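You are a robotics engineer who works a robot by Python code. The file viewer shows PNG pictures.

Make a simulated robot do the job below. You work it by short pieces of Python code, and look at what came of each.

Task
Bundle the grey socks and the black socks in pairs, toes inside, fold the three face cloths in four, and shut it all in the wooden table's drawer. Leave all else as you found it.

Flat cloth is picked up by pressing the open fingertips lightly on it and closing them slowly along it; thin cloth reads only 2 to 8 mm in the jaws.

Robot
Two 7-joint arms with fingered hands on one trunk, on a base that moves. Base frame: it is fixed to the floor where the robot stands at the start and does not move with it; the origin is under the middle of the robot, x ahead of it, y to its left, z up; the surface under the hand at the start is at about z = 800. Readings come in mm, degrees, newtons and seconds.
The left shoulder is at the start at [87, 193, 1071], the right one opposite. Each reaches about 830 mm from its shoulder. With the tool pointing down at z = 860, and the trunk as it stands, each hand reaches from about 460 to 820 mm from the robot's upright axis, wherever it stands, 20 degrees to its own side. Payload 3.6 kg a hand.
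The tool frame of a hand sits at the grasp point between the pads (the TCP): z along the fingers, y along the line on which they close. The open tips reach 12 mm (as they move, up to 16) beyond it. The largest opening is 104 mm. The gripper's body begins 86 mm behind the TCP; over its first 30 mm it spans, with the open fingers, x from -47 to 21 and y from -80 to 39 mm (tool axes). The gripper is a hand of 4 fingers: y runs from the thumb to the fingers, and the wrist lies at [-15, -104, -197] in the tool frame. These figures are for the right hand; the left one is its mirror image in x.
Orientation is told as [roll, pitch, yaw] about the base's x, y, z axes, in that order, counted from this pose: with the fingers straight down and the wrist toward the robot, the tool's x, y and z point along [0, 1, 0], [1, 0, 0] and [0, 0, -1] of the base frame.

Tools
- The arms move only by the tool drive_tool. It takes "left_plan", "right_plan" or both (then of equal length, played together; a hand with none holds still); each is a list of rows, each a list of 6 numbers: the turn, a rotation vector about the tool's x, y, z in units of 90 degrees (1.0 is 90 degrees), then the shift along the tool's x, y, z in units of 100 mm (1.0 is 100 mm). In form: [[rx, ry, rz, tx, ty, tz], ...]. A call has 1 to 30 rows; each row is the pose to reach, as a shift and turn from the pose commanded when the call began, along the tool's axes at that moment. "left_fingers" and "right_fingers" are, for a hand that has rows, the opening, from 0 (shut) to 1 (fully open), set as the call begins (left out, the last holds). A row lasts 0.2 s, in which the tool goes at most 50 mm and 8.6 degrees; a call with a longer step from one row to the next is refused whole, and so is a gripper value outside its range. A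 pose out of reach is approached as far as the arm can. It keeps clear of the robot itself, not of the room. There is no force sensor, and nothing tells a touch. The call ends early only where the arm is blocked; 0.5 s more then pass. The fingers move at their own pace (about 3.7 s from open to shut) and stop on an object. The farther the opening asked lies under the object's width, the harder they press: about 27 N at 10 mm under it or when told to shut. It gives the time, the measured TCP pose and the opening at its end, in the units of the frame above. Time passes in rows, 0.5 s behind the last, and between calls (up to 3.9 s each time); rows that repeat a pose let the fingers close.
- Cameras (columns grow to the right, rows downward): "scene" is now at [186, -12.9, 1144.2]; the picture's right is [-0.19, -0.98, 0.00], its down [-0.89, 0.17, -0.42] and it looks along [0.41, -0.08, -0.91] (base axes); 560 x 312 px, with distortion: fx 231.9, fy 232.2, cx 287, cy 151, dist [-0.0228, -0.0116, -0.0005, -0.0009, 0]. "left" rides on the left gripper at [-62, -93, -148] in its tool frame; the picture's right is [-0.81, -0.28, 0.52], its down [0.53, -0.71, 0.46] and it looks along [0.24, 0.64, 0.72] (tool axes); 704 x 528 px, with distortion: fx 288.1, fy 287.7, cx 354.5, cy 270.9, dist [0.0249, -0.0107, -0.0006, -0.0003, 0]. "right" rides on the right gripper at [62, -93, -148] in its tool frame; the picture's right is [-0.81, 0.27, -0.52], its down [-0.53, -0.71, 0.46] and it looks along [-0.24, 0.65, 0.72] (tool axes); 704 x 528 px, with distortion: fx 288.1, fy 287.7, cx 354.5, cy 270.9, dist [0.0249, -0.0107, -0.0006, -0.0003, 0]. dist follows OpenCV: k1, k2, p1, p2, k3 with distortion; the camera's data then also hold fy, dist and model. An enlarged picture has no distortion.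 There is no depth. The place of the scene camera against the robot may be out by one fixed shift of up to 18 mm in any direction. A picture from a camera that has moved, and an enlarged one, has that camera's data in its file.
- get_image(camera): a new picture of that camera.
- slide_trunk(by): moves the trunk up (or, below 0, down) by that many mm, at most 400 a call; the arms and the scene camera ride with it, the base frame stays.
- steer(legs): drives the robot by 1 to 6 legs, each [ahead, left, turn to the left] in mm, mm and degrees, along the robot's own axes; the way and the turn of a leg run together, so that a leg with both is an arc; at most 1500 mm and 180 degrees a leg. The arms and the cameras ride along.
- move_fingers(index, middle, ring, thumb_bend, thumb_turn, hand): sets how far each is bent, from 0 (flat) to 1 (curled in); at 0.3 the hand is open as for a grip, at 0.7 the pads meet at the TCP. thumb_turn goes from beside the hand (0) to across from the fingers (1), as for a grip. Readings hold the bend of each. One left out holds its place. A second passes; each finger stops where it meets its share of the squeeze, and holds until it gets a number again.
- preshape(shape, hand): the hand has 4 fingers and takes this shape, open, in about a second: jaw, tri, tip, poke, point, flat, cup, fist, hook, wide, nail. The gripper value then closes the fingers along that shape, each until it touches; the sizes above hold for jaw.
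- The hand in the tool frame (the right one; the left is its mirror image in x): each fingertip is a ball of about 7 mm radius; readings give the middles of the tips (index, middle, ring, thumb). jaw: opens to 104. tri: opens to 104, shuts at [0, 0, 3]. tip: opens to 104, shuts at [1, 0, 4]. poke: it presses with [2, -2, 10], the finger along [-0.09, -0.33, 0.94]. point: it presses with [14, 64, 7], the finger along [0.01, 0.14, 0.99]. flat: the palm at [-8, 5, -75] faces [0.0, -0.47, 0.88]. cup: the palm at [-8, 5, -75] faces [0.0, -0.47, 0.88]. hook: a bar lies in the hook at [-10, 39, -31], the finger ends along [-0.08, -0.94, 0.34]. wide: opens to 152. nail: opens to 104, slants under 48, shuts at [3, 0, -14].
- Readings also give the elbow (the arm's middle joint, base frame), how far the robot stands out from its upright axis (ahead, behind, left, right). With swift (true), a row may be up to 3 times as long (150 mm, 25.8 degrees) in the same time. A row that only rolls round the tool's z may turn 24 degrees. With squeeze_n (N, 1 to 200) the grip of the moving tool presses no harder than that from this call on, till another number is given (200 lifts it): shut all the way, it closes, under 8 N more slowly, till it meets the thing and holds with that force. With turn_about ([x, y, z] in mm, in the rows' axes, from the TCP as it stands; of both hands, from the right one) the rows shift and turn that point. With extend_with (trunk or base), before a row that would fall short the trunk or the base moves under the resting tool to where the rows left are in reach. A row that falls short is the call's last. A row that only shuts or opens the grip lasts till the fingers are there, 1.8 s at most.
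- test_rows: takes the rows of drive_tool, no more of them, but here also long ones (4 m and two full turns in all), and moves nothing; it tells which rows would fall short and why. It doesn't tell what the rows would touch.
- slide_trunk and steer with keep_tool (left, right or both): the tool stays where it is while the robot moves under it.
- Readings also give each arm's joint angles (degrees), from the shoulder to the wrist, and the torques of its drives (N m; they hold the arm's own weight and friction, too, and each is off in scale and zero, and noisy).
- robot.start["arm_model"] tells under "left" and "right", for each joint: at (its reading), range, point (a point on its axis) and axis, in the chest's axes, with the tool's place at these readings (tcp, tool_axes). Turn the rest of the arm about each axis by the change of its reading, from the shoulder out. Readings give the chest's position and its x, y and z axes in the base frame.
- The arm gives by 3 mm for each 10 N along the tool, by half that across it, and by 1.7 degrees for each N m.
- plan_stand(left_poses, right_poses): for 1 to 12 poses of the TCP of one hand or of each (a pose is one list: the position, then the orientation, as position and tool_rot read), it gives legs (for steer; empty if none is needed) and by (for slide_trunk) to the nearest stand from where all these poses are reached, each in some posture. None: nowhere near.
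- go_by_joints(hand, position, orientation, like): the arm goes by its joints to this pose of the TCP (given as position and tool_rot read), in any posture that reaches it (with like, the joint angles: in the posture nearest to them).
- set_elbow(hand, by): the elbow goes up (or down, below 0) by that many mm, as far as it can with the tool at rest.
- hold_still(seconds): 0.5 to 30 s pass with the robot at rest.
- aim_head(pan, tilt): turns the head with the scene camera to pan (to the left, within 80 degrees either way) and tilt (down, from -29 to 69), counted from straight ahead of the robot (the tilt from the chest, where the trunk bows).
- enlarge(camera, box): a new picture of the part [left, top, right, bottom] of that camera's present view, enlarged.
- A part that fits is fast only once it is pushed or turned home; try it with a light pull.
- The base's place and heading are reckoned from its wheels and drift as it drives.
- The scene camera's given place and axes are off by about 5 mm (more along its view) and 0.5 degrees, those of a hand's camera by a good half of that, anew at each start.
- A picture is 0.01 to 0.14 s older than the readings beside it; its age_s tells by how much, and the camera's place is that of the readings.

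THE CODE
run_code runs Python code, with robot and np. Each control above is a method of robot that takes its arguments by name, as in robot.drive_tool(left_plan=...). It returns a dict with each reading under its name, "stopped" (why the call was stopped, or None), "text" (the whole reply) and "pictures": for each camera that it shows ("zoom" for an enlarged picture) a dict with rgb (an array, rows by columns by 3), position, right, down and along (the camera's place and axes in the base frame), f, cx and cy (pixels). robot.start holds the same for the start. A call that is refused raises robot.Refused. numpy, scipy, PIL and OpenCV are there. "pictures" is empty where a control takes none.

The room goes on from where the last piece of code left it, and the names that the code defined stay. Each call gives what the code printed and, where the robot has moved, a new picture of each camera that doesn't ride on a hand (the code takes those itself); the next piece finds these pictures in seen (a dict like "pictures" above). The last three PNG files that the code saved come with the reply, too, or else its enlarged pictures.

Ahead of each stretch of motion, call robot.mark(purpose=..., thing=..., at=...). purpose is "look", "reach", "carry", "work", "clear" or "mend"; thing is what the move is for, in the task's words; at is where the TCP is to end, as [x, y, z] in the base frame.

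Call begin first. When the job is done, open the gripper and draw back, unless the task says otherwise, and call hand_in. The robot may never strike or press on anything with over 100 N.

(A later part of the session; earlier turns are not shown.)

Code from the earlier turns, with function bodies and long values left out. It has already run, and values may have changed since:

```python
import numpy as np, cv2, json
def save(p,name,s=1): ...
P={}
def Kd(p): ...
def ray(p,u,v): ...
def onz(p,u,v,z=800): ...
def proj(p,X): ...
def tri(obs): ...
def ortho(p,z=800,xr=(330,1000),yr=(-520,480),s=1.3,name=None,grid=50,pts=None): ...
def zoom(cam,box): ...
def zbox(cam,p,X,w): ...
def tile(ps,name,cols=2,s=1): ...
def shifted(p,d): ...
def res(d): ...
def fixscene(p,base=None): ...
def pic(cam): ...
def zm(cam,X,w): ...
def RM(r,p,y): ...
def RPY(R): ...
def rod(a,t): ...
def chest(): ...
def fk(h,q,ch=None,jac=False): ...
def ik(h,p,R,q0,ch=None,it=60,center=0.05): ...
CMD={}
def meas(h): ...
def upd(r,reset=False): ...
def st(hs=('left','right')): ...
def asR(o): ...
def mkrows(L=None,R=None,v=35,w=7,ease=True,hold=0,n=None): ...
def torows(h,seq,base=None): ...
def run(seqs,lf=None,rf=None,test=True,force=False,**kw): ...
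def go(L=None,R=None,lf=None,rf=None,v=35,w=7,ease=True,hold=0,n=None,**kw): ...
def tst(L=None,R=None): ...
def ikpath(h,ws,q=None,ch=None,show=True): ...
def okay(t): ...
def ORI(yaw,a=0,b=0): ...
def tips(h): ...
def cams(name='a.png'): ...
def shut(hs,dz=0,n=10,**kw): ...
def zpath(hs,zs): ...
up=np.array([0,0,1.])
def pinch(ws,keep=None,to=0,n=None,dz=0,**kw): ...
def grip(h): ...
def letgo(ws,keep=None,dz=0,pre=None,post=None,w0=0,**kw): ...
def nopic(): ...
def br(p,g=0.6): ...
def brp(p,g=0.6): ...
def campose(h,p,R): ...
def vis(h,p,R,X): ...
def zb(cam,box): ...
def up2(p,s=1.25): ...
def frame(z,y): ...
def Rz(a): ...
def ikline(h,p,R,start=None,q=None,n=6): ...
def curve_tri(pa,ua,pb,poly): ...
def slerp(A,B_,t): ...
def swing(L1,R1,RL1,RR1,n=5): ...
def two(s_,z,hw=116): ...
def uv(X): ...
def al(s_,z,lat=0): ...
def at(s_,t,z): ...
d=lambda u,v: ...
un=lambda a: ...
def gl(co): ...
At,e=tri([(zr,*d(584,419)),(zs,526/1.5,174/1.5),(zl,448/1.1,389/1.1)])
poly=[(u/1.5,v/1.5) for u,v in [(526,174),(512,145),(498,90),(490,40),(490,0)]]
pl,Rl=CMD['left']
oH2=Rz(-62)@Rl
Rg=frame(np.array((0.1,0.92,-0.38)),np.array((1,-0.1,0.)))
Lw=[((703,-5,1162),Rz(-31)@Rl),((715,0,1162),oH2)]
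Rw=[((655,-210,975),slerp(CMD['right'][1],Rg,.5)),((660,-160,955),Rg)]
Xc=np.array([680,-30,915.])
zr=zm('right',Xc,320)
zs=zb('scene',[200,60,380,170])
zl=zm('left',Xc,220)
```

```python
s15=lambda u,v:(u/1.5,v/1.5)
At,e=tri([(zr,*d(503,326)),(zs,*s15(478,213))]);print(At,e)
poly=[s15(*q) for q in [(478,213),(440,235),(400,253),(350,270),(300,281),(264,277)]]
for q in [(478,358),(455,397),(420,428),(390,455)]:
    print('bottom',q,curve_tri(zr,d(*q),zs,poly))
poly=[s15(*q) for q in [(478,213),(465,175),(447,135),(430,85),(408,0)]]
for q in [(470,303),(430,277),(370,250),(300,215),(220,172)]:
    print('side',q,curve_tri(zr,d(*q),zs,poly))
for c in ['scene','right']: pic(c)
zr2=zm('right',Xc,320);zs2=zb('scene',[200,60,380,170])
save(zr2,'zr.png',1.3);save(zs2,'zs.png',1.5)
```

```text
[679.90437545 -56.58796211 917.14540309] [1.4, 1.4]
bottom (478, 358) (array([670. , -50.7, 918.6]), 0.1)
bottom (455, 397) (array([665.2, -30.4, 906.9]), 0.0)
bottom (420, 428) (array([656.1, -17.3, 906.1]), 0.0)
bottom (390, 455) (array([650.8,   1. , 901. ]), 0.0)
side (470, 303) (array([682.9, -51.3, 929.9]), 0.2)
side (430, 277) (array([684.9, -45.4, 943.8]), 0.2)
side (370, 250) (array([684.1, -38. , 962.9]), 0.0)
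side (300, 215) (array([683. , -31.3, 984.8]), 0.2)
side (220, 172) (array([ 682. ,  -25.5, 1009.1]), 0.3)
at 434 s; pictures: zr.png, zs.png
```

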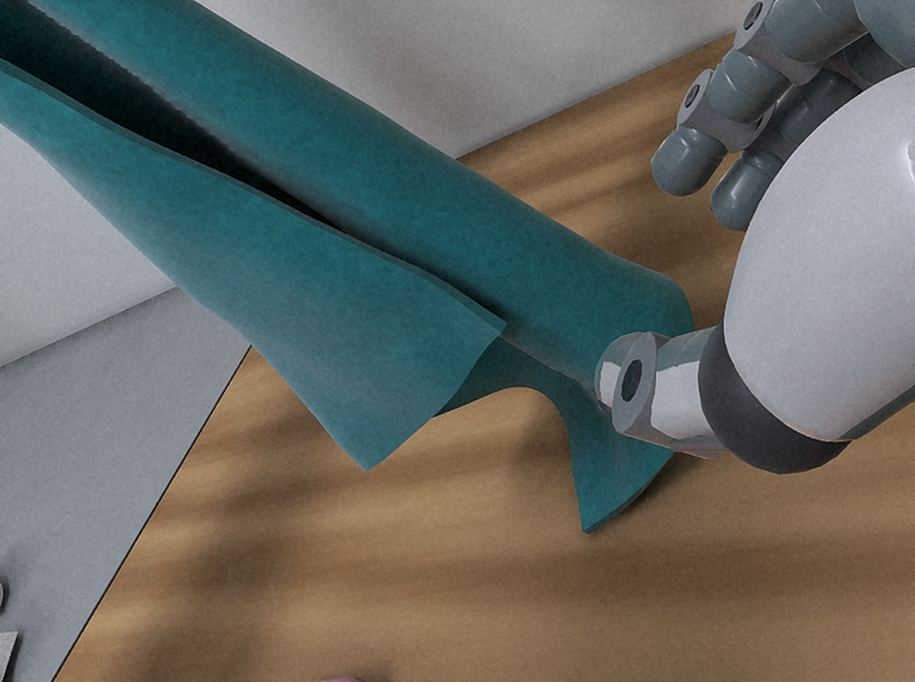

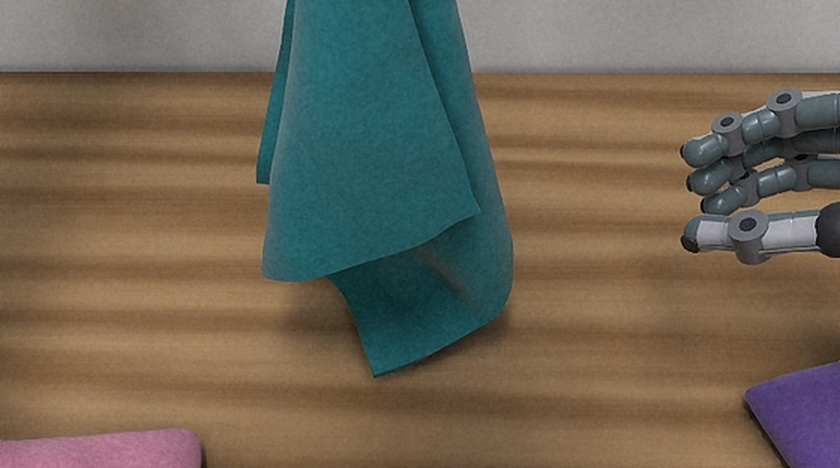

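```python
e2=un([-0.45,0.85,-0.26]);e1=un([0.12,0.35,0.93])
Pg=At+e1*21+e2*17
Rg=frame(np.array((-0.18,0.91,-0.37)),np.array((0.97,0.15,-0.1)));Tg=Pg-Rg[:,2]*3
Hh=Tg-Rg[:,2]*45
ikpath('right',[(Hh,Rg),(Tg,Rg)])
robot.mark(purpose='reach',thing='teal face cloth, second corner',at=Tg.round().tolist())
go(R=[(Hh,Rg)],rf=29,v=20);st()
for c in ['scene','right']: pic(c)
zr2=zm('right',Pg,300);zs2=zb('scene',[240,60,360,140])
save(zr2,'zr.png',1.3);save(zs2,'zs.png',1.5)
print(np.round(proj(zr2,np.array([At,Pg]))*1.3),np.round(proj(zs2,np.array([At,Pg]))*1.5))
```

```text
r [683.0, -78.0, 950.0] [68.0, 6.0, 9.0] err 0 margin 41 [56, 28, -16, 103, 74, -59, 46] elbow [372.0, -385.0, 903.0]
r [675.0, -37.0, 933.0] [68.0, 6.0, 9.0] err 0 margin 40 [56, 26, -22, 104, 69, -54, 50] elbow [373.0, -372.0, 898.0]
L [715.0, -0.7, 1161.0] [-15.1, -25.1, -76.7] w 0.0 cmd [ 715.    0. 1162.] q [115, 12, -27, 46, 99, -99, -40]
R [682.6, -78.0, 949.8] [68.1, 5.6, 8.7] w 28.9 cmd [683.4 -78.5 950. ] q [55, 24, -12, 103, 72, -63, 45]
[[564. 358.]
 [456. 344.]] [[441. 289.]
 [382. 262.]]
at 436 s; pictures: scene, zr.png, zs.png
```

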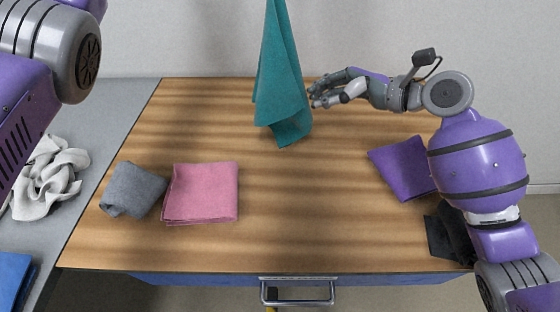

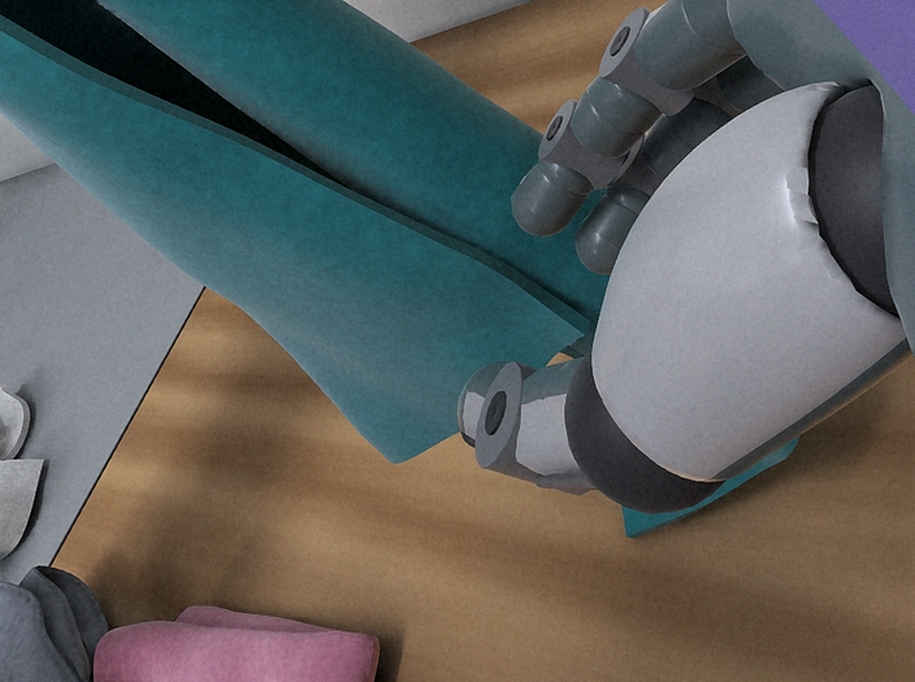

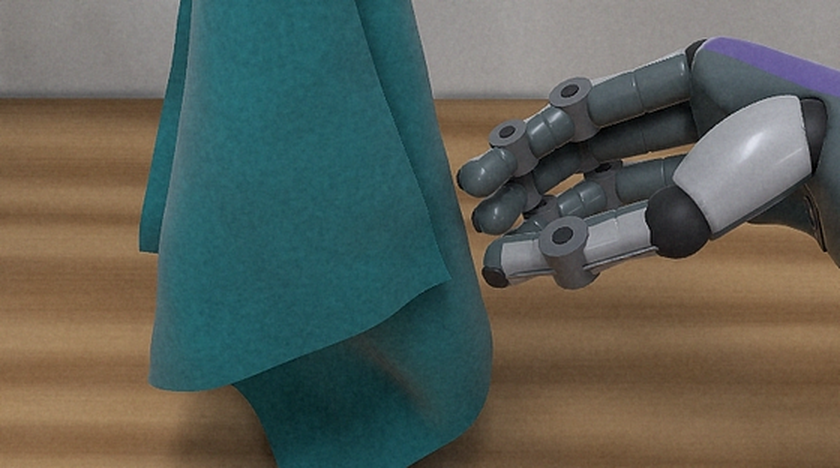

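```python
At2,e=tri([(zr2,*d(586,334)),(zs2,*s15(450,280))]);print(At2,e)
Pg=(At2*0.7+At*0.3)+e1*21+e2*17;Tg=Pg-Rg[:,2]*3;print(Tg)
go(R=[(Tg,Rg)],v=16)
robot.mark(purpose='work',thing='teal face cloth, pinch the second corner',at=Tg.round().tolist())
run({'right':[(Tg,Rg)]},rf=0,test=False,squeeze_n=18);grip('right')
for c in ['scene','right']: pic(c)
save(zm('right',Pg,300),'zr.png',1.1);save(zb('scene',[240,60,360,140]),'zs.png',1.3)
```

```text
[687.19397504 -59.57571736 915.52439357] [0.2, 0.2]
[680.38707052 -39.56578923 932.19814361]
right w 0.0 gap i/m [3.9 3.4] [[7.3, 7.0, 5.0], [-10.4, 4.4, 5.3], [-27.2, 0.7, -0.1], [0.1, -9.4, 4.5]] z 931.9 cmd z 932.2
at 440 s; pictures: scene, zr.png, zs.png
```

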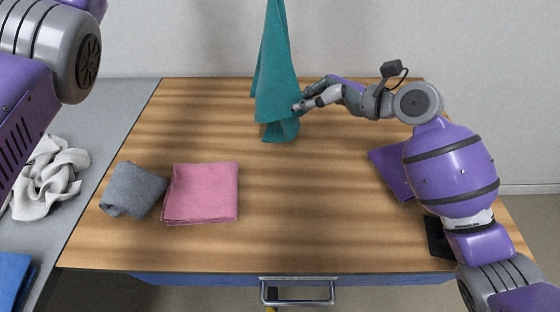

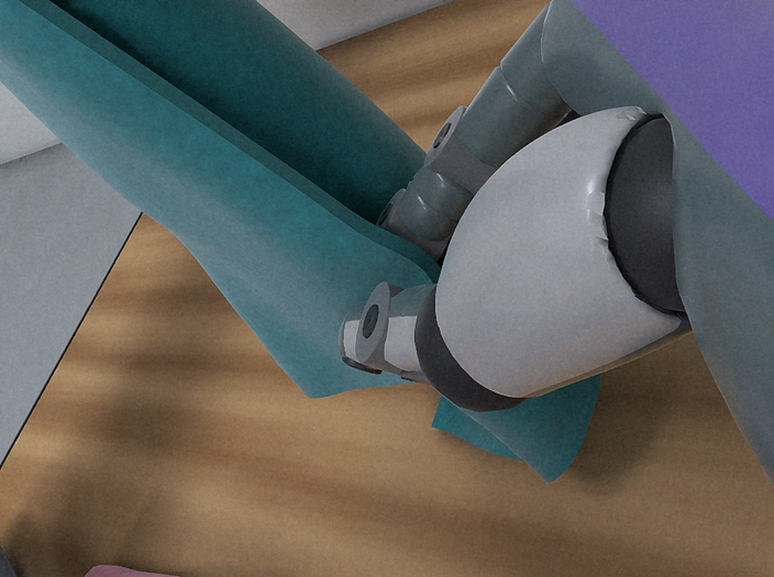

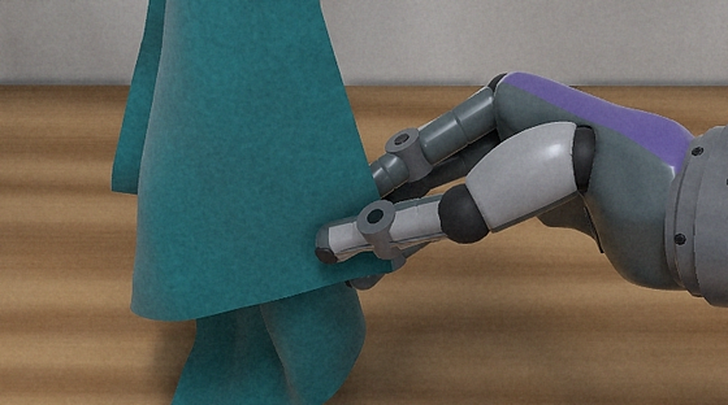

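```python
print(np.linalg.norm(CMD['left'][0]-CMD['right'][0]))
N=np.array([632,-55,0.]);u_=np.array([1,0,0.]);v_=np.array([0,1,0.])
RL=ORI(-6,-25);RR=ORI(6,-25)
L1,R1=two(5,1092,117)
Lw,Rw=swing(L1,R1,RL,RR,5)
ikpath('left',Lw);ikpath('right',Rw)
print(tst(Lw,Rw)['text'][:200])
```

```text
235.7379896474416
l [702.0, 19.0, 1163.0] [-12.0, -24.0, -63.0] err 0 margin 31 [109, 25, -34, 73, 100, -84, -21] elbow [462.0, 269.0, 1110.0]
l [687.0, 42.0, 1154.0] [-9.0, -23.0, -49.0] err 0 margin 41 [106, 37, -38, 93, 92, -74, -2] elbow [427.0, 321.0, 1100.0]
l [670.0, 60.0, 1133.0] [-6.0, -23.0, -34.0] err 0 margin 34 [105, 47, -44, 110, 78, -67, 19] elbow [391.0, 360.0, 1102.0]
l [653.0, 66.0, 1110.0] [-3.0, -24.0, -20.0] err 0 margin 19 [107, 52, -52, 125, 59, -71, 45] elbow [376.0, 374.0, 1112.0]
l [637.0, 62.0, 1092.0] [0.0, -25.0, -6.0] err 0 margin 11 [116, 49, -66, 133, 44, -86, 68] elbow [393.0, 362.0, 1136.0]
r [669.0, -73.0, 949.0] [55.0, 0.0, 5.0] err 0 margin 30 [57, 31, -21, 114, 58, -62, 55] elbow [375.0, -398.0, 913.0]
r [660.0, -110.0, 976.0] [41.0, -6.0, 3.0] err 0 margin 21 [64, 42, -26, 123, 52, -66, 63] elbow [384.0, -445.0, 958.0]
r [652.0, -142.0, 1015.0] [28.0, -12.0, 2.0] err 0 margin 13 [77, 52, -35, 131, 48, -73, 68] elbow [399.0, -478.0, 1019.0]
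r [645.0, -162.0, 1056.0] [14.0, -19.0, 3.0] err 0 margin 8 [97, 57, -50, 136, 46, -82, 72] elbow [416.0, -490.0, 1084.0]
r [637.0, -172.0, 1092.0] [-0.0, -25.0, 6.0] err 0 margin 5 [118, 55, -67, 139, 44, -92, 74] elbow [433.0, -482.0, 1145.0]
every row is in reach
left fingertips at the last pose, as now bent (base frame): [[644.0, 54.0, 1089.0], [641.0, 71.0, 1089.0], [640.0, 89.0, 1091.0], [632.0, 62.0, 1085.0]]
right fingertips at the last pose, as now bent (base frame): [[642.0, -169.0, 1090.0], [643.0, -183.0, 1090.0], [639.0, -199.0, 1091.0], [630.0, -174.0, 1084.0]]
every row is in reach
left fingertips at the last pose, as now bent (base frame): [[644.0, 54.0, 1089.0], [641.0, 71.0, 1089.0], [640.0, 89.0, 1091.0], [632.0, 62.0, 1085.0]]
right fingertips at the l
at 440 s; pictures: scene
```

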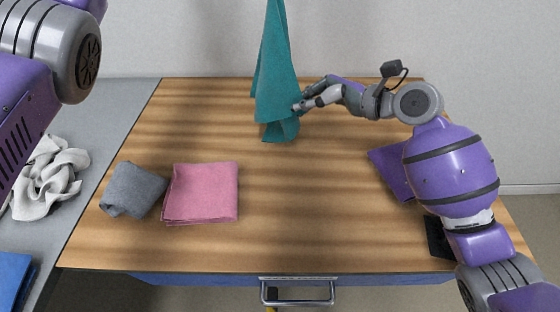

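```python
N=np.array([638,-55,0.])
RL=ORI(-14,-22,-6);RR=ORI(16,-22,8)
L1,R1=two(8,1090,117)
Lw,Rw=swing(L1,R1,RL,RR,5)
ikpath('left',Lw[-1:]);ikpath('right',Rw[-2:])
robot.mark(purpose='work',thing='teal face cloth, spread it between the hands',at=((L1+R1)/2).round().tolist())
go(L=Lw,R=Rw,v=28,w=6,hold=2);st();grip('left');grip('right')
for c in ['scene','left','right']: pic(c)
save(P['scene'],'s.png',2); save(P['left'],'l.png',1.1); save(P['right'],'r.png',1.1)
```

```text
l [646.0, 62.0, 1090.0] [-6.0, -22.0, -14.0] err 0 margin 16 [99, 48, -45, 128, 52, -79, 50] elbow [385.0, 360.0, 1078.0]
r [652.0, -162.0, 1055.0] [21.0, -17.0, 12.0] err 0 margin 15 [79, 53, -29, 129, 57, -75, 53] elbow [401.0, -484.0, 1032.0]
r [646.0, -172.0, 1090.0] [8.0, -22.0, 16.0] err 0 margin 11 [97, 59, -43, 133, 55, -77, 55] elbow [408.0, -498.0, 1091.0]
L [646.1, 61.0, 1089.2] [-5.9, -21.8, -14.2] w 0.0 cmd [ 646.   62. 1090.] q [91, 41, -35, 127, 49, -87, 44]
R [645.2, -172.6, 1089.0] [8.2, -22.2, 15.8] w 0.0 cmd [ 646. -172. 1090.] q [81, 43, -21, 133, 49, -92, 43]
left w 0.0 gap i/m [-0.1 -0.9] [[-6.1, 5.1, 4.8], [10.4, 1.9, 3.3], [27.8, 0.2, -0.4], [0.8, -6.9, 4.2]] z 1089.2 cmd z 1090.0
right w 0.0 gap i/m [0.2 2.5] [[2.7, 5.5, 4.3], [-10.8, 4.6, 3.6], [-27.2, 0.7, -0.1], [-0.5, -8.3, 3.0]] z 1089.0 cmd z 1090.0
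at 444 s; pictures: scene, s.png, l.png, r.png
```

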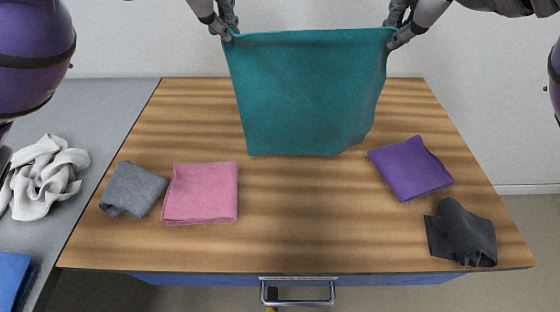

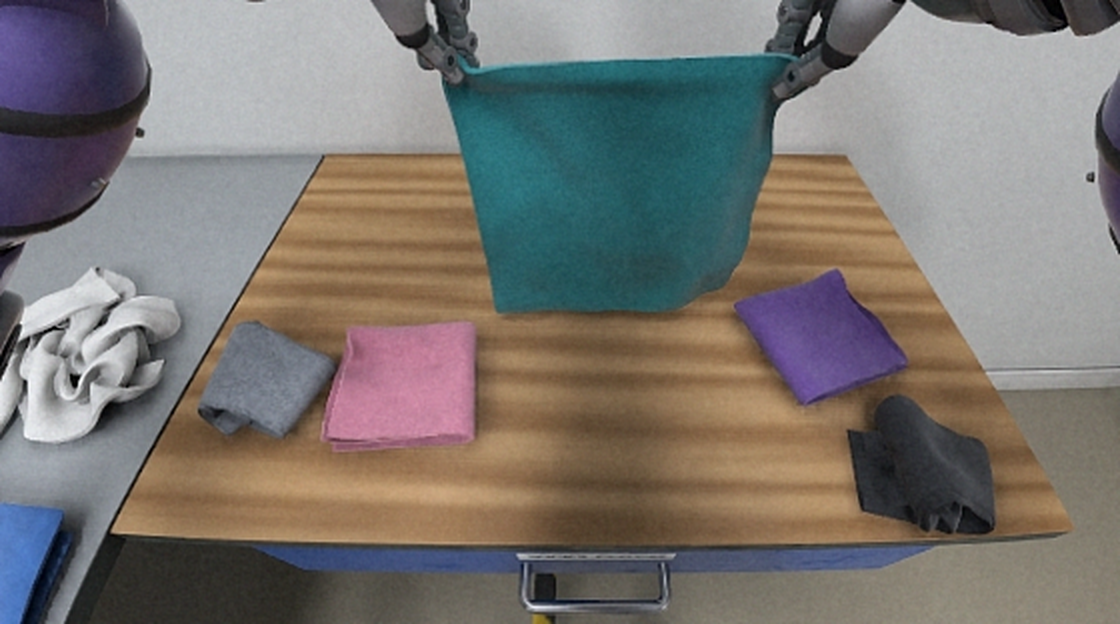

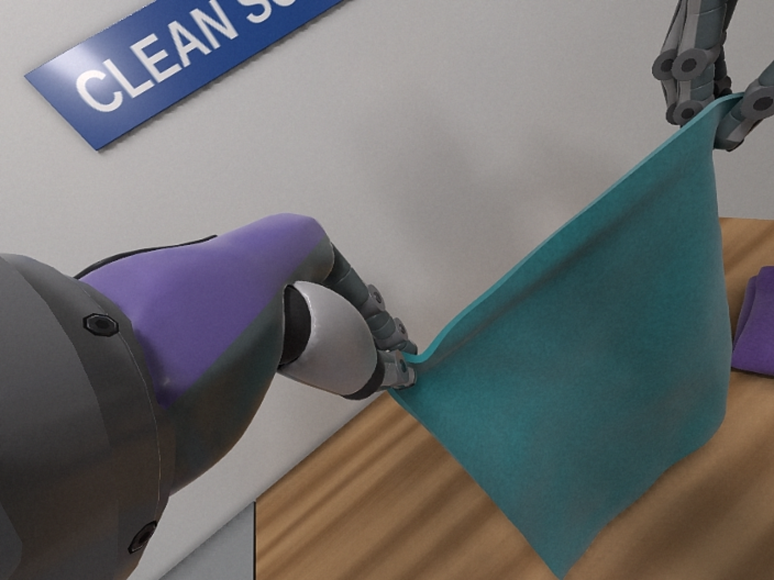

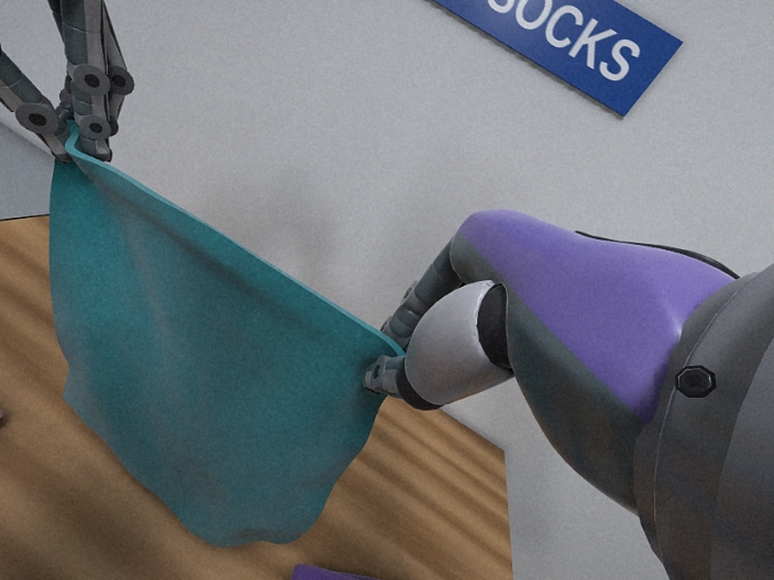

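```python
for c in ['scene','left','right']: pic(c)
save(zb('scene',[200,10,420,180]),'zs.png',1.5); save(P['left'],'l.png',1.1); save(P['right'],'r.png',1.1)
```

```text
at 447 s; pictures: zs.png, l.png, r.png
```

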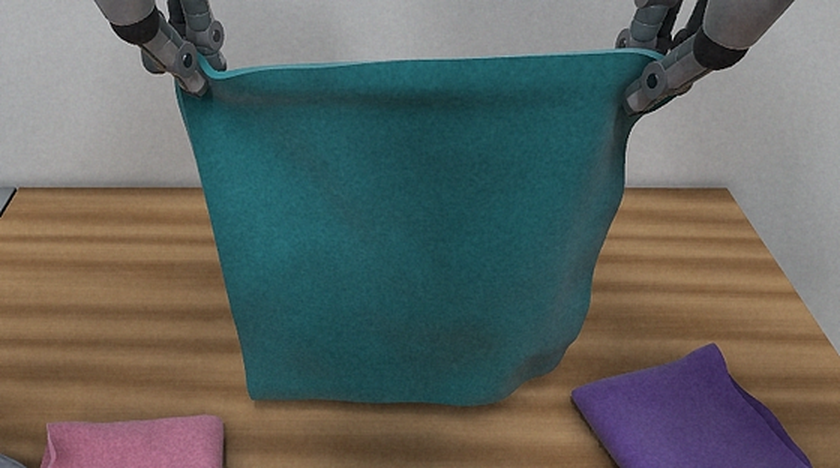

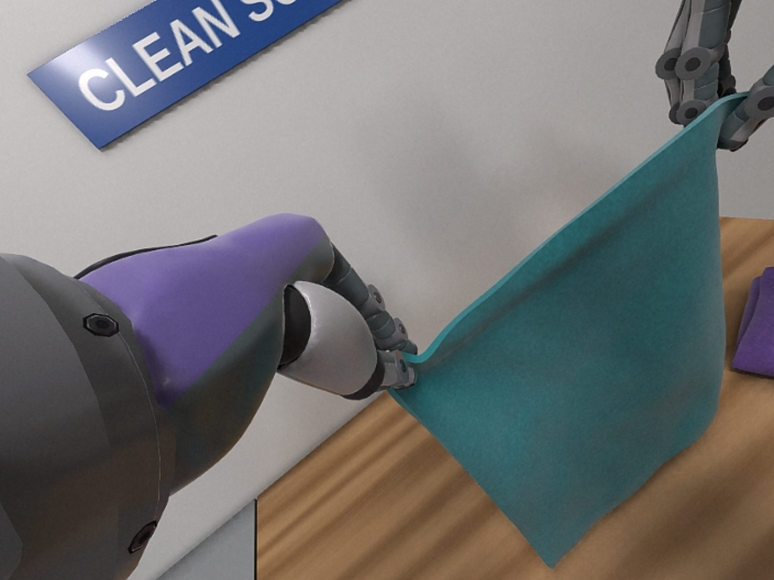

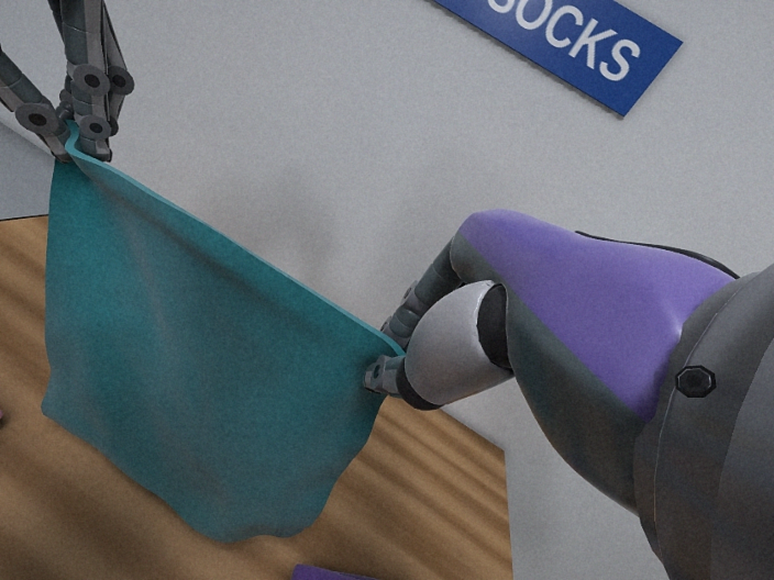

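```python
zr=zb('right',[150,330,400,518]);zs=zb('scene',[310,70,410,170]);zl=zb('left',[520,200,704,470])
save(zr,'zr.png',1.3);save(zs,'zs.png',1.5);save(zl,'zl.png',1.2)
print(zr['position'],zl['position'],zs['position'])
```

```text
[ 495.6 -173.9 1198. ] [ 495.8   50.3 1198.3] [ 296.37625594  -52.026532   1239.39745176]
at 447 s; pictures: zr.png, zs.png, zl.png
```

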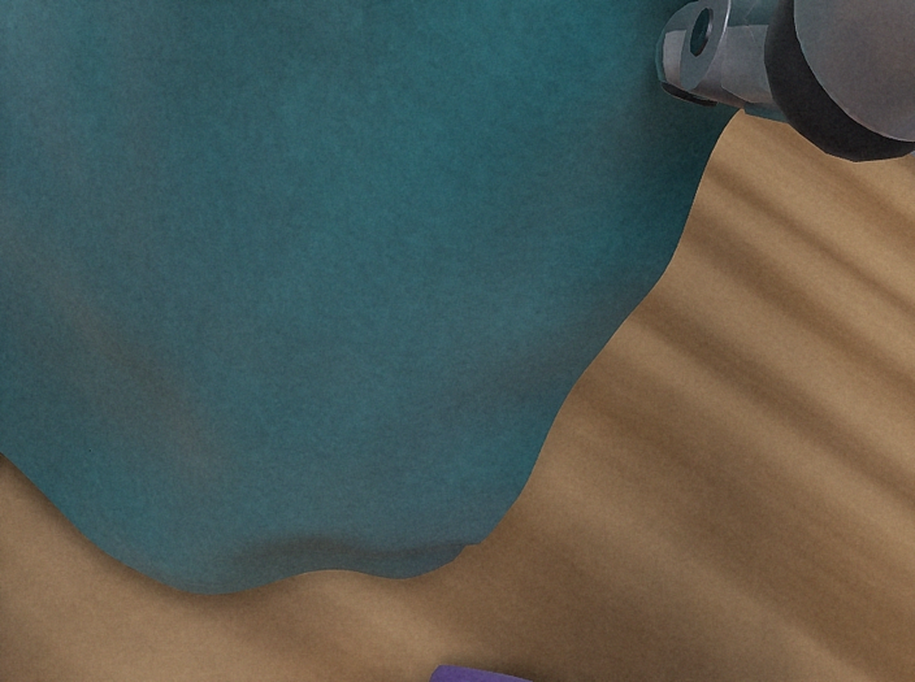

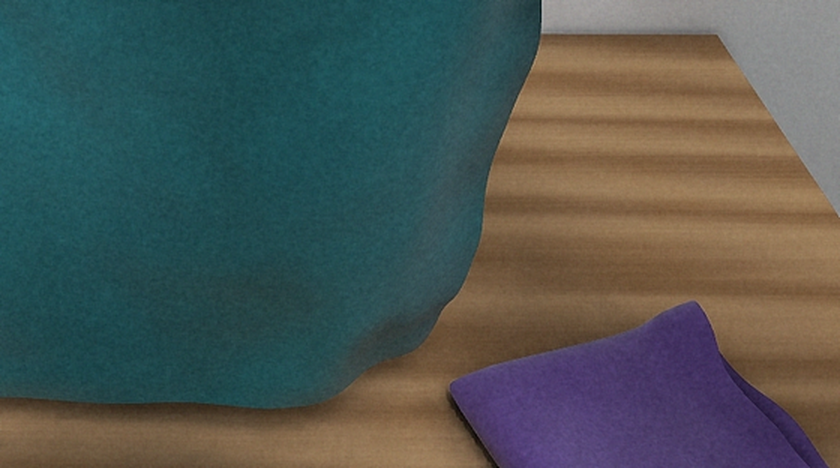

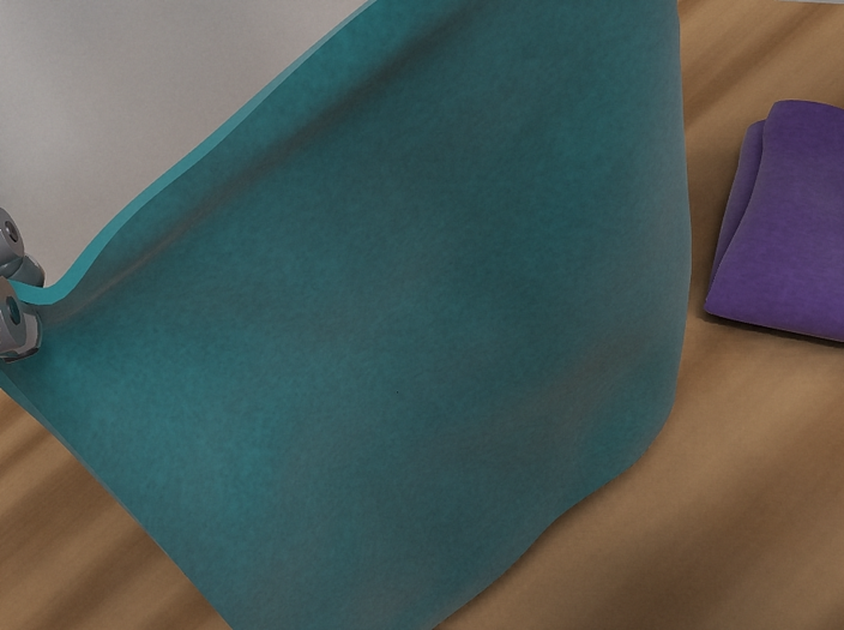

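```python
print(tri([(zr,*d(482,543)),(zs,*s15(455,298))]))
print(tri([(zr,*d(465,547)),(zs,*s15(442,310))]))
poly=[s15(*q) for q in [(0,398),(100,403),(200,406),(290,408),(330,398),(365,372),(410,353),(435,328),(442,310),(455,298),(480,245),(490,170),(535,60)]]
for q in [(40,495),(110,558),(210,595),(280,580),(340,570),(405,578),(450,562),(520,495),(570,395),(670,265)]:
    print(q,curve_tri(zr,d(*q),zs,poly))
```

```text
(array([ 664.83087995, -202.40278725,  870.19471839]), [0.7, 0.7])
(array([ 667.02192513, -199.6322065 ,  859.13919617]), [0.9, 0.9])
(40, 495) (array([625.1, -96. , 826.6]), 0.1)
(110, 558) (array([ 551.6, -151.5, 1037.3]), 0.0)
(210, 595) (array([ 625.9, -151. ,  845.3]), 0.0)
(280, 580) (array([ 639.5, -163.1,  842.2]), 0.1)
(340, 570) (array([ 655.2, -175.1,  830.3]), 0.0)
(405, 578) (array([ 649.6, -190.6,  862.3]), 0.0)
(450, 562) (array([ 668.1, -199.6,  845.4]), 0.5)
(520, 495) (array([ 786. , -223.3,  684. ]), 0.1)
(570, 395) (array([ 665.4, -196.6,  943.7]), 0.1)
(670, 265) (array([ 665.1, -196.4, 1001.2]), 0.6)
at 447 s; pictures: none, as the robot has not moved
```

```python
RL2=ORI(-6,-25,-2);RR2=ORI(6,-25,2)
pts=[(6,1066),(24,1038),(68,1000),(132,958),(190,926)]
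Lw=[(two(s_,z,115.5)[0],slerp(RL,RL2,(i+1)/5)) for i,(s_,z) in enumerate(pts)]
Rw=[(two(s_,z,115.5)[1],slerp(RR,RR2,(i+1)/5)) for i,(s_,z) in enumerate(pts)]
robot.mark(purpose='work',thing='teal face cloth, lay the first half',at=at(190,0,926).round().tolist())
go(L=Lw,R=Rw,v=22);st();grip('left');grip('right')
for c in ['scene','left','right']: pic(c)
save(zb('scene',[190,40,420,190]),'zs.png',1.5); save(P['left'],'l.png',1.1); save(P['right'],'r.png',1.1)
```

```text
L [827.8, 60.2, 924.7] [-1.9, -24.9, -5.8] w 0.0 cmd [828.   60.5 926. ] q [84, 24, -48, 87, 20, -56, 38]
R [827.5, -170.5, 925.1] [2.1, -25.0, 5.7] w 0.0 cmd [ 828.  -170.5  926. ] q [75, 30, -37, 95, 15, -62, 39]
left w 0.0 gap i/m [-0.1 -0.9] [[-6.1, 5.1, 4.8], [10.4, 1.9, 3.3], [27.8, 0.2, -0.4], [0.8, -6.9, 4.2]] z 924.7 cmd z 926.0
right w 0.0 gap i/m [0.2 2.5] [[2.7, 5.5, 4.3], [-10.8, 4.6, 3.6], [-27.2, 0.7, -0.1], [-0.5, -8.3, 3.0]] z 925.1 cmd z 926.0
at 451 s; pictures: scene, zs.png, l.png, r.png
```

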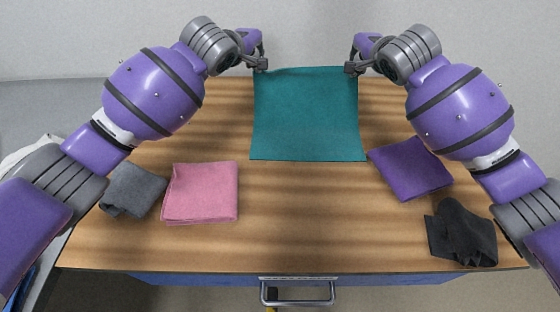

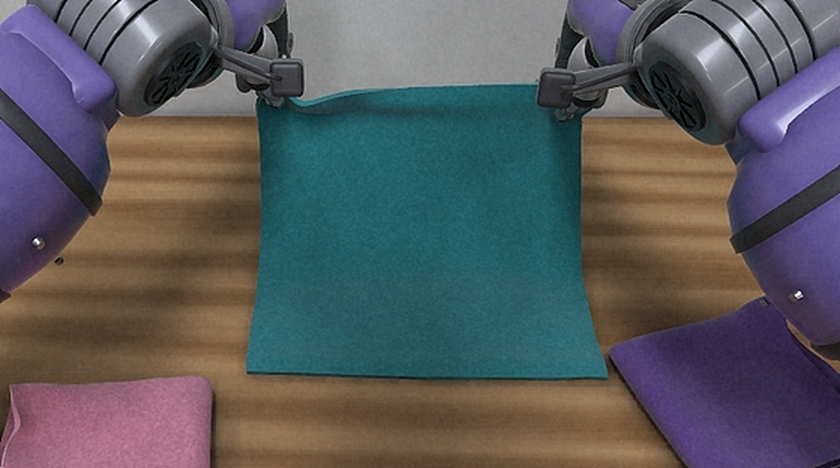

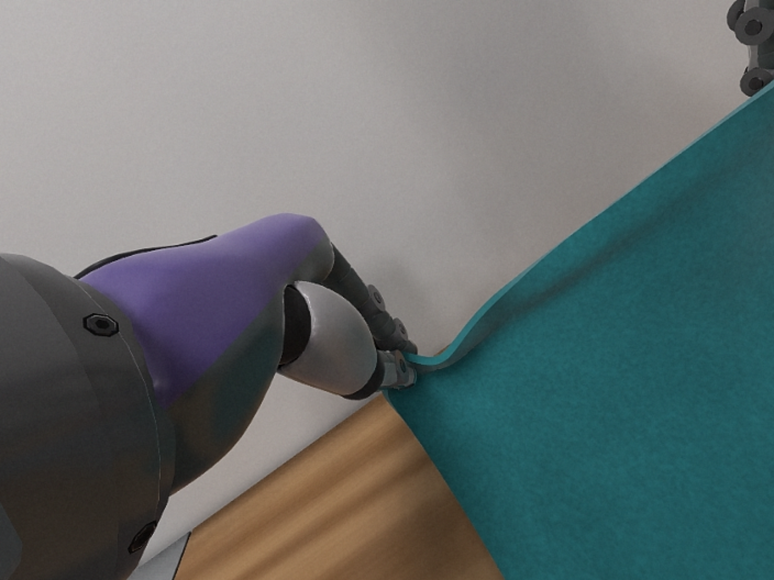

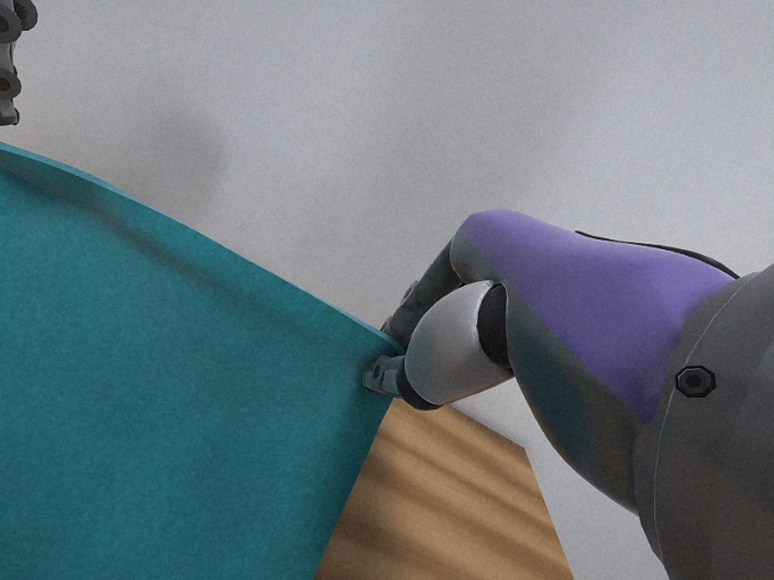

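```python
zs=zb('scene',[190,40,420,190])
cl=onz(zs,*s15(247,371),806);cr=onz(zs,*s15(607,376),806);print(cl,cr,np.linalg.norm(cl-cr))
print(onz(zs,*s15(610,352),815))
zl=zm('left',CMD['left'][0],120);zr=zm('right',CMD['right'][0],120)
save(zl,'zl.png',1);save(zr,'zr.png',1)
for h,z in(('left',zl),('right',zr)):
    p,R=meas(h);print(h,np.round(proj(z,np.array([p,p-R[:,2]*10,p-R[:,2]*20]))).tolist())
```

```text
[621.17915576  62.69247752 806.        ] [ 639.27574674 -211.25027364  806.        ] 274.5398286589099
[ 655.74103648 -213.36178483  815.        ]
left [[364.0, 275.0], [315.0, 244.0], [262.0, 211.0]]
right [[347.0, 272.0], [396.0, 241.0], [449.0, 208.0]]
at 451 s; pictures: zl.png, zr.png
```

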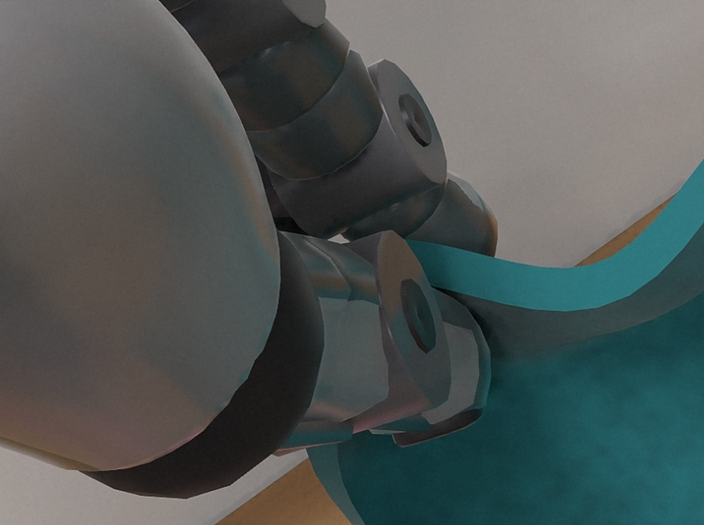

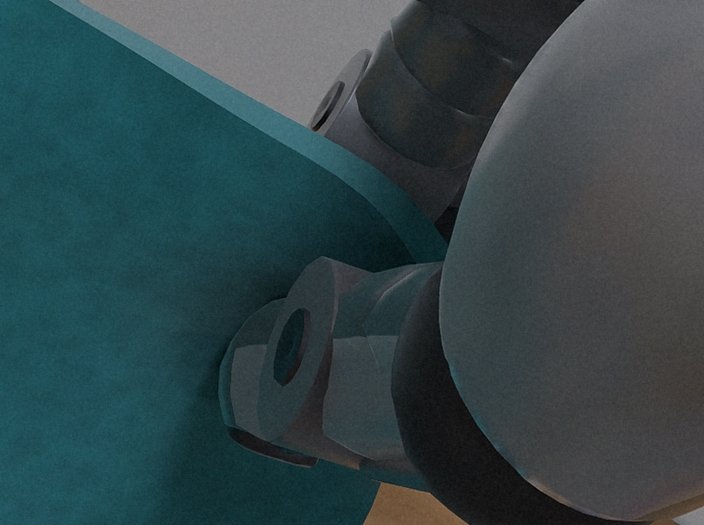

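```python
cl=cl+[0,-4,0];cr=cr+[0,-4,0]
N=(cl+cr)/2*[1,1,0];v_=un((cl-cr)*[1,1,0]);u_=np.array([v_[1],-v_[0],0]);print(N,u_)
RL3=ORI(0,-30,0);RR3=ORI(8,-30,0)
pts=[(158,921),(112,900),(76,868),(48,840),(26,825)]
Lw=[(at(s_-6*(i+1)/5,116,z),slerp(RL2,RL3,(i+1)/5)) for i,(s_,z) in enumerate(pts)]
Rw=[(at(s_+6*(i+1)/5,-116,z),slerp(RR2,RR3,(i+1)/5)) for i,(s_,z) in enumerate(pts)]
ikpath('left',Lw[-2:]);ikpath('right',Rw[-2:])
robot.mark(purpose='work',thing='teal face cloth, first fold',at=at(26,0,825).round().tolist())
go(L=Lw,R=Rw,v=20);st();grip('left');grip('right')
for c in ['scene','left','right']: pic(c)
zs=zb('scene',[190,70,420,200]);save(zs,'zs.png',1.6); save(P['left'],'l.png',1.2); save(P['right'],'r.png',1.2)
```

```text
[630.22745125 -78.27889806   0.        ] [0.99782517 0.06591609 0.        ]
l [666.0, 40.0, 840.0] [-0.0, -29.0, -1.0] err 0 margin 24 [54, 31, -49, 120, -13, -67, 56] elbow [303.0, 279.0, 893.0]
l [643.0, 39.0, 825.0] [0.0, -30.0, 0.0] err 0 margin 22 [47, 30, -47, 122, -20, -67, 56] elbow [273.0, 270.0, 876.0]
r [691.0, -191.0, 840.0] [0.0, -29.0, 8.0] err 0 margin 22 [45, 41, -34, 122, -5, -58, 53] elbow [315.0, -441.0, 908.0]
r [670.0, -192.0, 825.0] [-0.0, -30.0, 8.0] err 0 margin 20 [39, 41, -33, 124, -10, -55, 54] elbow [291.0, -444.0, 901.0]
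L [642.3, 38.1, 824.6] [0.0, -29.9, 0.1] w 0.0 cmd [642.5  38.8 825. ] q [52, 33, -54, 122, -19, -69, 63]
R [669.1, -191.7, 823.8] [0.1, -30.2, 7.7] w 0.0 cmd [ 669.8 -191.9  825. ] q [39, 41, -34, 124, -11, -55, 55]
left w 0.0 gap i/m [-0.1 -0.9] [[-6.1, 5.1, 4.8], [10.4, 1.9, 3.3], [27.8, 0.2, -0.4], [0.8, -6.9, 4.2]] z 824.6 cmd z 825.0
right w 0.0 gap i/m [0.2 2.5] [[2.7, 5.5, 4.3], [-10.8, 4.6, 3.6], [-27.2, 0.7, -0.1], [-0.5, -8.3, 3.0]] z 823.8 cmd z 825.0
at 454 s; pictures: scene, zs.png, l.png, r.png
```

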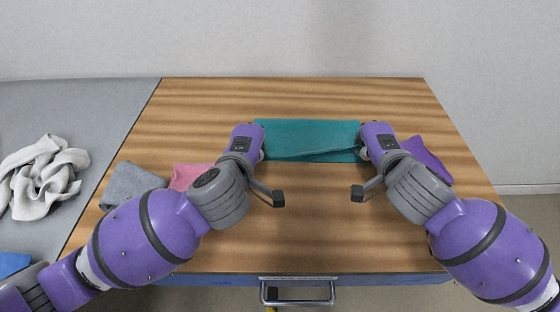

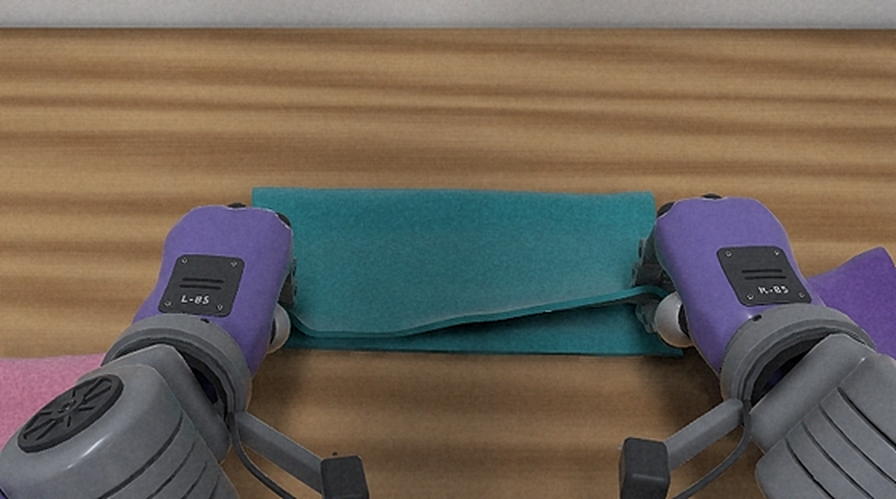

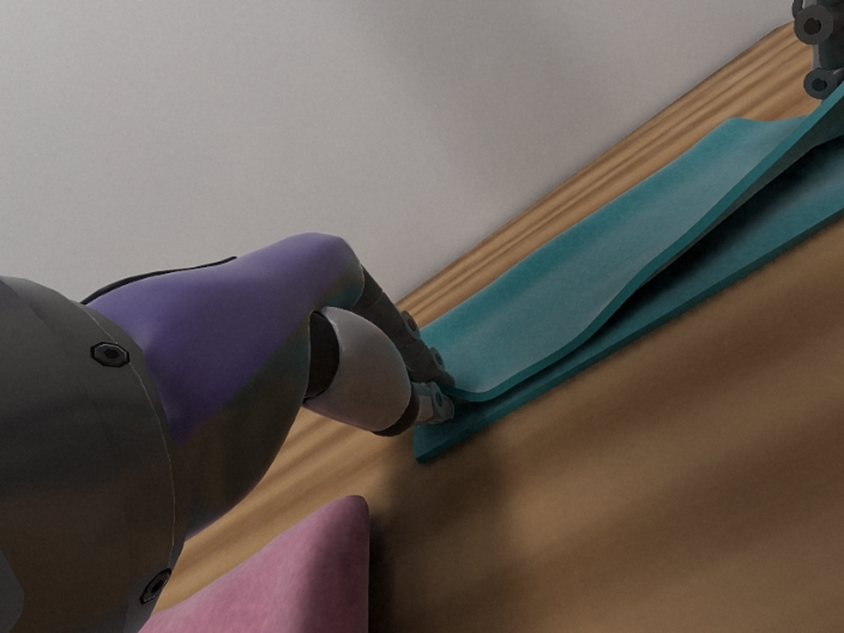

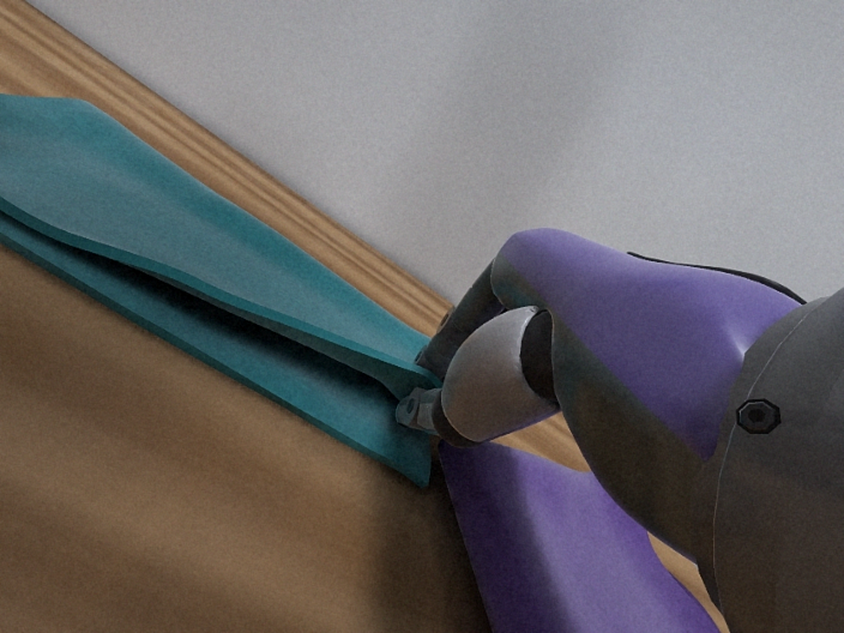

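```python
s16=lambda u,v:(u/1.6,v/1.6);s12=lambda u,v:(u/1.2,v/1.2)
sv=lambda X:np.round([(X-N)@u_,(X-N)@v_,X[2]],1)
print('crease L',sv(onz(zs,*s16(252,188),820)),'R',sv(onz(zs,*s16(653,193),820)))
print('crease R',[ (sv(X),e) for X,e in [tri([(zs,*s16(653,193)),(P['left'],*s12(732,118))])]])
print('crease L',[ (sv(X),e) for X,e in [tri([(zs,*s16(252,188)),(P['right'],*s12(5,95))])]])
print('near',sv(onz(zs,*s16(290,346),806)),sv(onz(zs,*s16(683,353),806)))
print('bottom corners',sv(onz(P['left'],*s12(420,462),802)),sv(onz(P['right'],*s12(427,488),802)))
poly=[s16(*q) for q in [(297,318),(320,335),(400,333),(480,318),(560,305),(645,291)]]
for q in [(470,396),(520,378),(580,342),(650,270),(740,190),(820,105)]:
    X,e=curve_tri(P['left'],s12(*q),zs,poly);print(q,sv(X),e)
```

```text
crease L [125.2 142.8 820. ] R [ 125.1 -136.8  820. ]
crease R [(array([ 125.2, -137.1,  819.6]), [0.4, 0.4])]
crease L [(array([ 96.9, 146.5, 822.2]), [18.9, 18.9])]
near [ -2.3 107.1 806. ] [  -3.5 -135.1  806. ]
bottom corners [  2.7 137.8 802. ] [  -4.4 -135.6  802. ]
(470, 396) [  3.6  95.9 818.8] 0.0
(520, 378) [4.000e-01 7.160e+01 8.151e+02] 0.3
(580, 342) [  4.9  39.5 811.7] 0.4
(650, 270) [  4.4   1.1 824.5] 0.0
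(740, 190) [ 11.2 -45.2 829.7] 0.2
(820, 105) [  6.4 -75.5 844. ] 0.1
at 454 s; pictures: none, as the robot has not moved
```

```python
pl,Rl=CMD['left'];pr,Rr=CMD['right']
Lw=[(pl-u_*22+v_*6+up*12,Rl),(pl-u_*34+v_*30+up*50,Rl),((610,130,910),ORI(-25,-25)),((620,215,935),ORI(-45,-25))]
Rw=[(pr-u_*26-v_*4+up*12,Rr),(pr-u_*40+up*50,Rr),((650,-130,905),ORI(40,-20)),((675,-40,895),ORI(72,-8))]
ikpath('left',Lw);ikpath('right',Rw)
robot.mark(purpose='clear',thing='teal face cloth',at=[675,-40,895])
letgo({'left':30,'right':34},dz=7,post=dict(L=Lw,R=Rw,v=28));st()
for c in ['scene','left','right']: pic(c)
zs=zb('scene',[190,70,420,200]);save(zs,'zs.png',1.6); save(P['left'],'l.png',1.2); save(P['right'],'r.png',1.2)
```

```text
l [620.0, 43.0, 837.0] [-0.0, -30.0, 0.0] err 0 margin 16 [47, 33, -50, 128, -20, -70, 58] elbow [268.0, 287.0, 885.0]
l [607.0, 66.0, 875.0] [-0.0, -30.0, 0.0] err 0 margin 8 [45, 36, -43, 136, -14, -74, 53] elbow [259.0, 301.0, 891.0]
l [610, 130, 910] [0.0, -25.0, -25.0] err 0 margin 13 [54, 67, -36, 131, 36, -41, 36] elbow [241.0, 412.0, 1024.0]
l [620, 215, 935] [-0.0, -25.0, -45.0] err 0 margin 35 [56, 75, -29, 109, 112, -38, -41] elbow [226.0, 429.0, 1066.0]
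r [644.0, -198.0, 837.0] [0.0, -30.0, 8.0] err 0 margin 14 [35, 43, -31, 130, -10, -58, 55] elbow [274.0, -456.0, 907.0]
r [630.0, -195.0, 875.0] [0.0, -30.0, 8.0] err 0 margin 7 [36, 44, -29, 137, -6, -65, 52] elbow [280.0, -459.0, 911.0]
r [650, -130, 905] [0.0, -20.0, 40.0] err 0 margin 19 [65, 51, -42, 125, 43, -54, 24] elbow [371.0, -476.0, 981.0]
r [675, -40, 895] [0.0, -8.0, 72.0] err 0 margin 49 [89, 33, -57, 95, 78, -62, -18] elbow [469.0, -386.0, 1012.0]
L [619.3, 214.8, 934.7] [0.1, -24.9, -44.9] w 30.2 cmd [620. 215. 935.] q [72, 79, -49, 109, 119, -32, -46]
R [675.0, -40.0, 895.5] [-0.1, -8.5, 71.9] w 36.3 cmd [675. -40. 895.] q [86, 32, -54, 96, 76, -64, -18]
at 459 s; pictures: scene, zs.png, l.png, r.png
```

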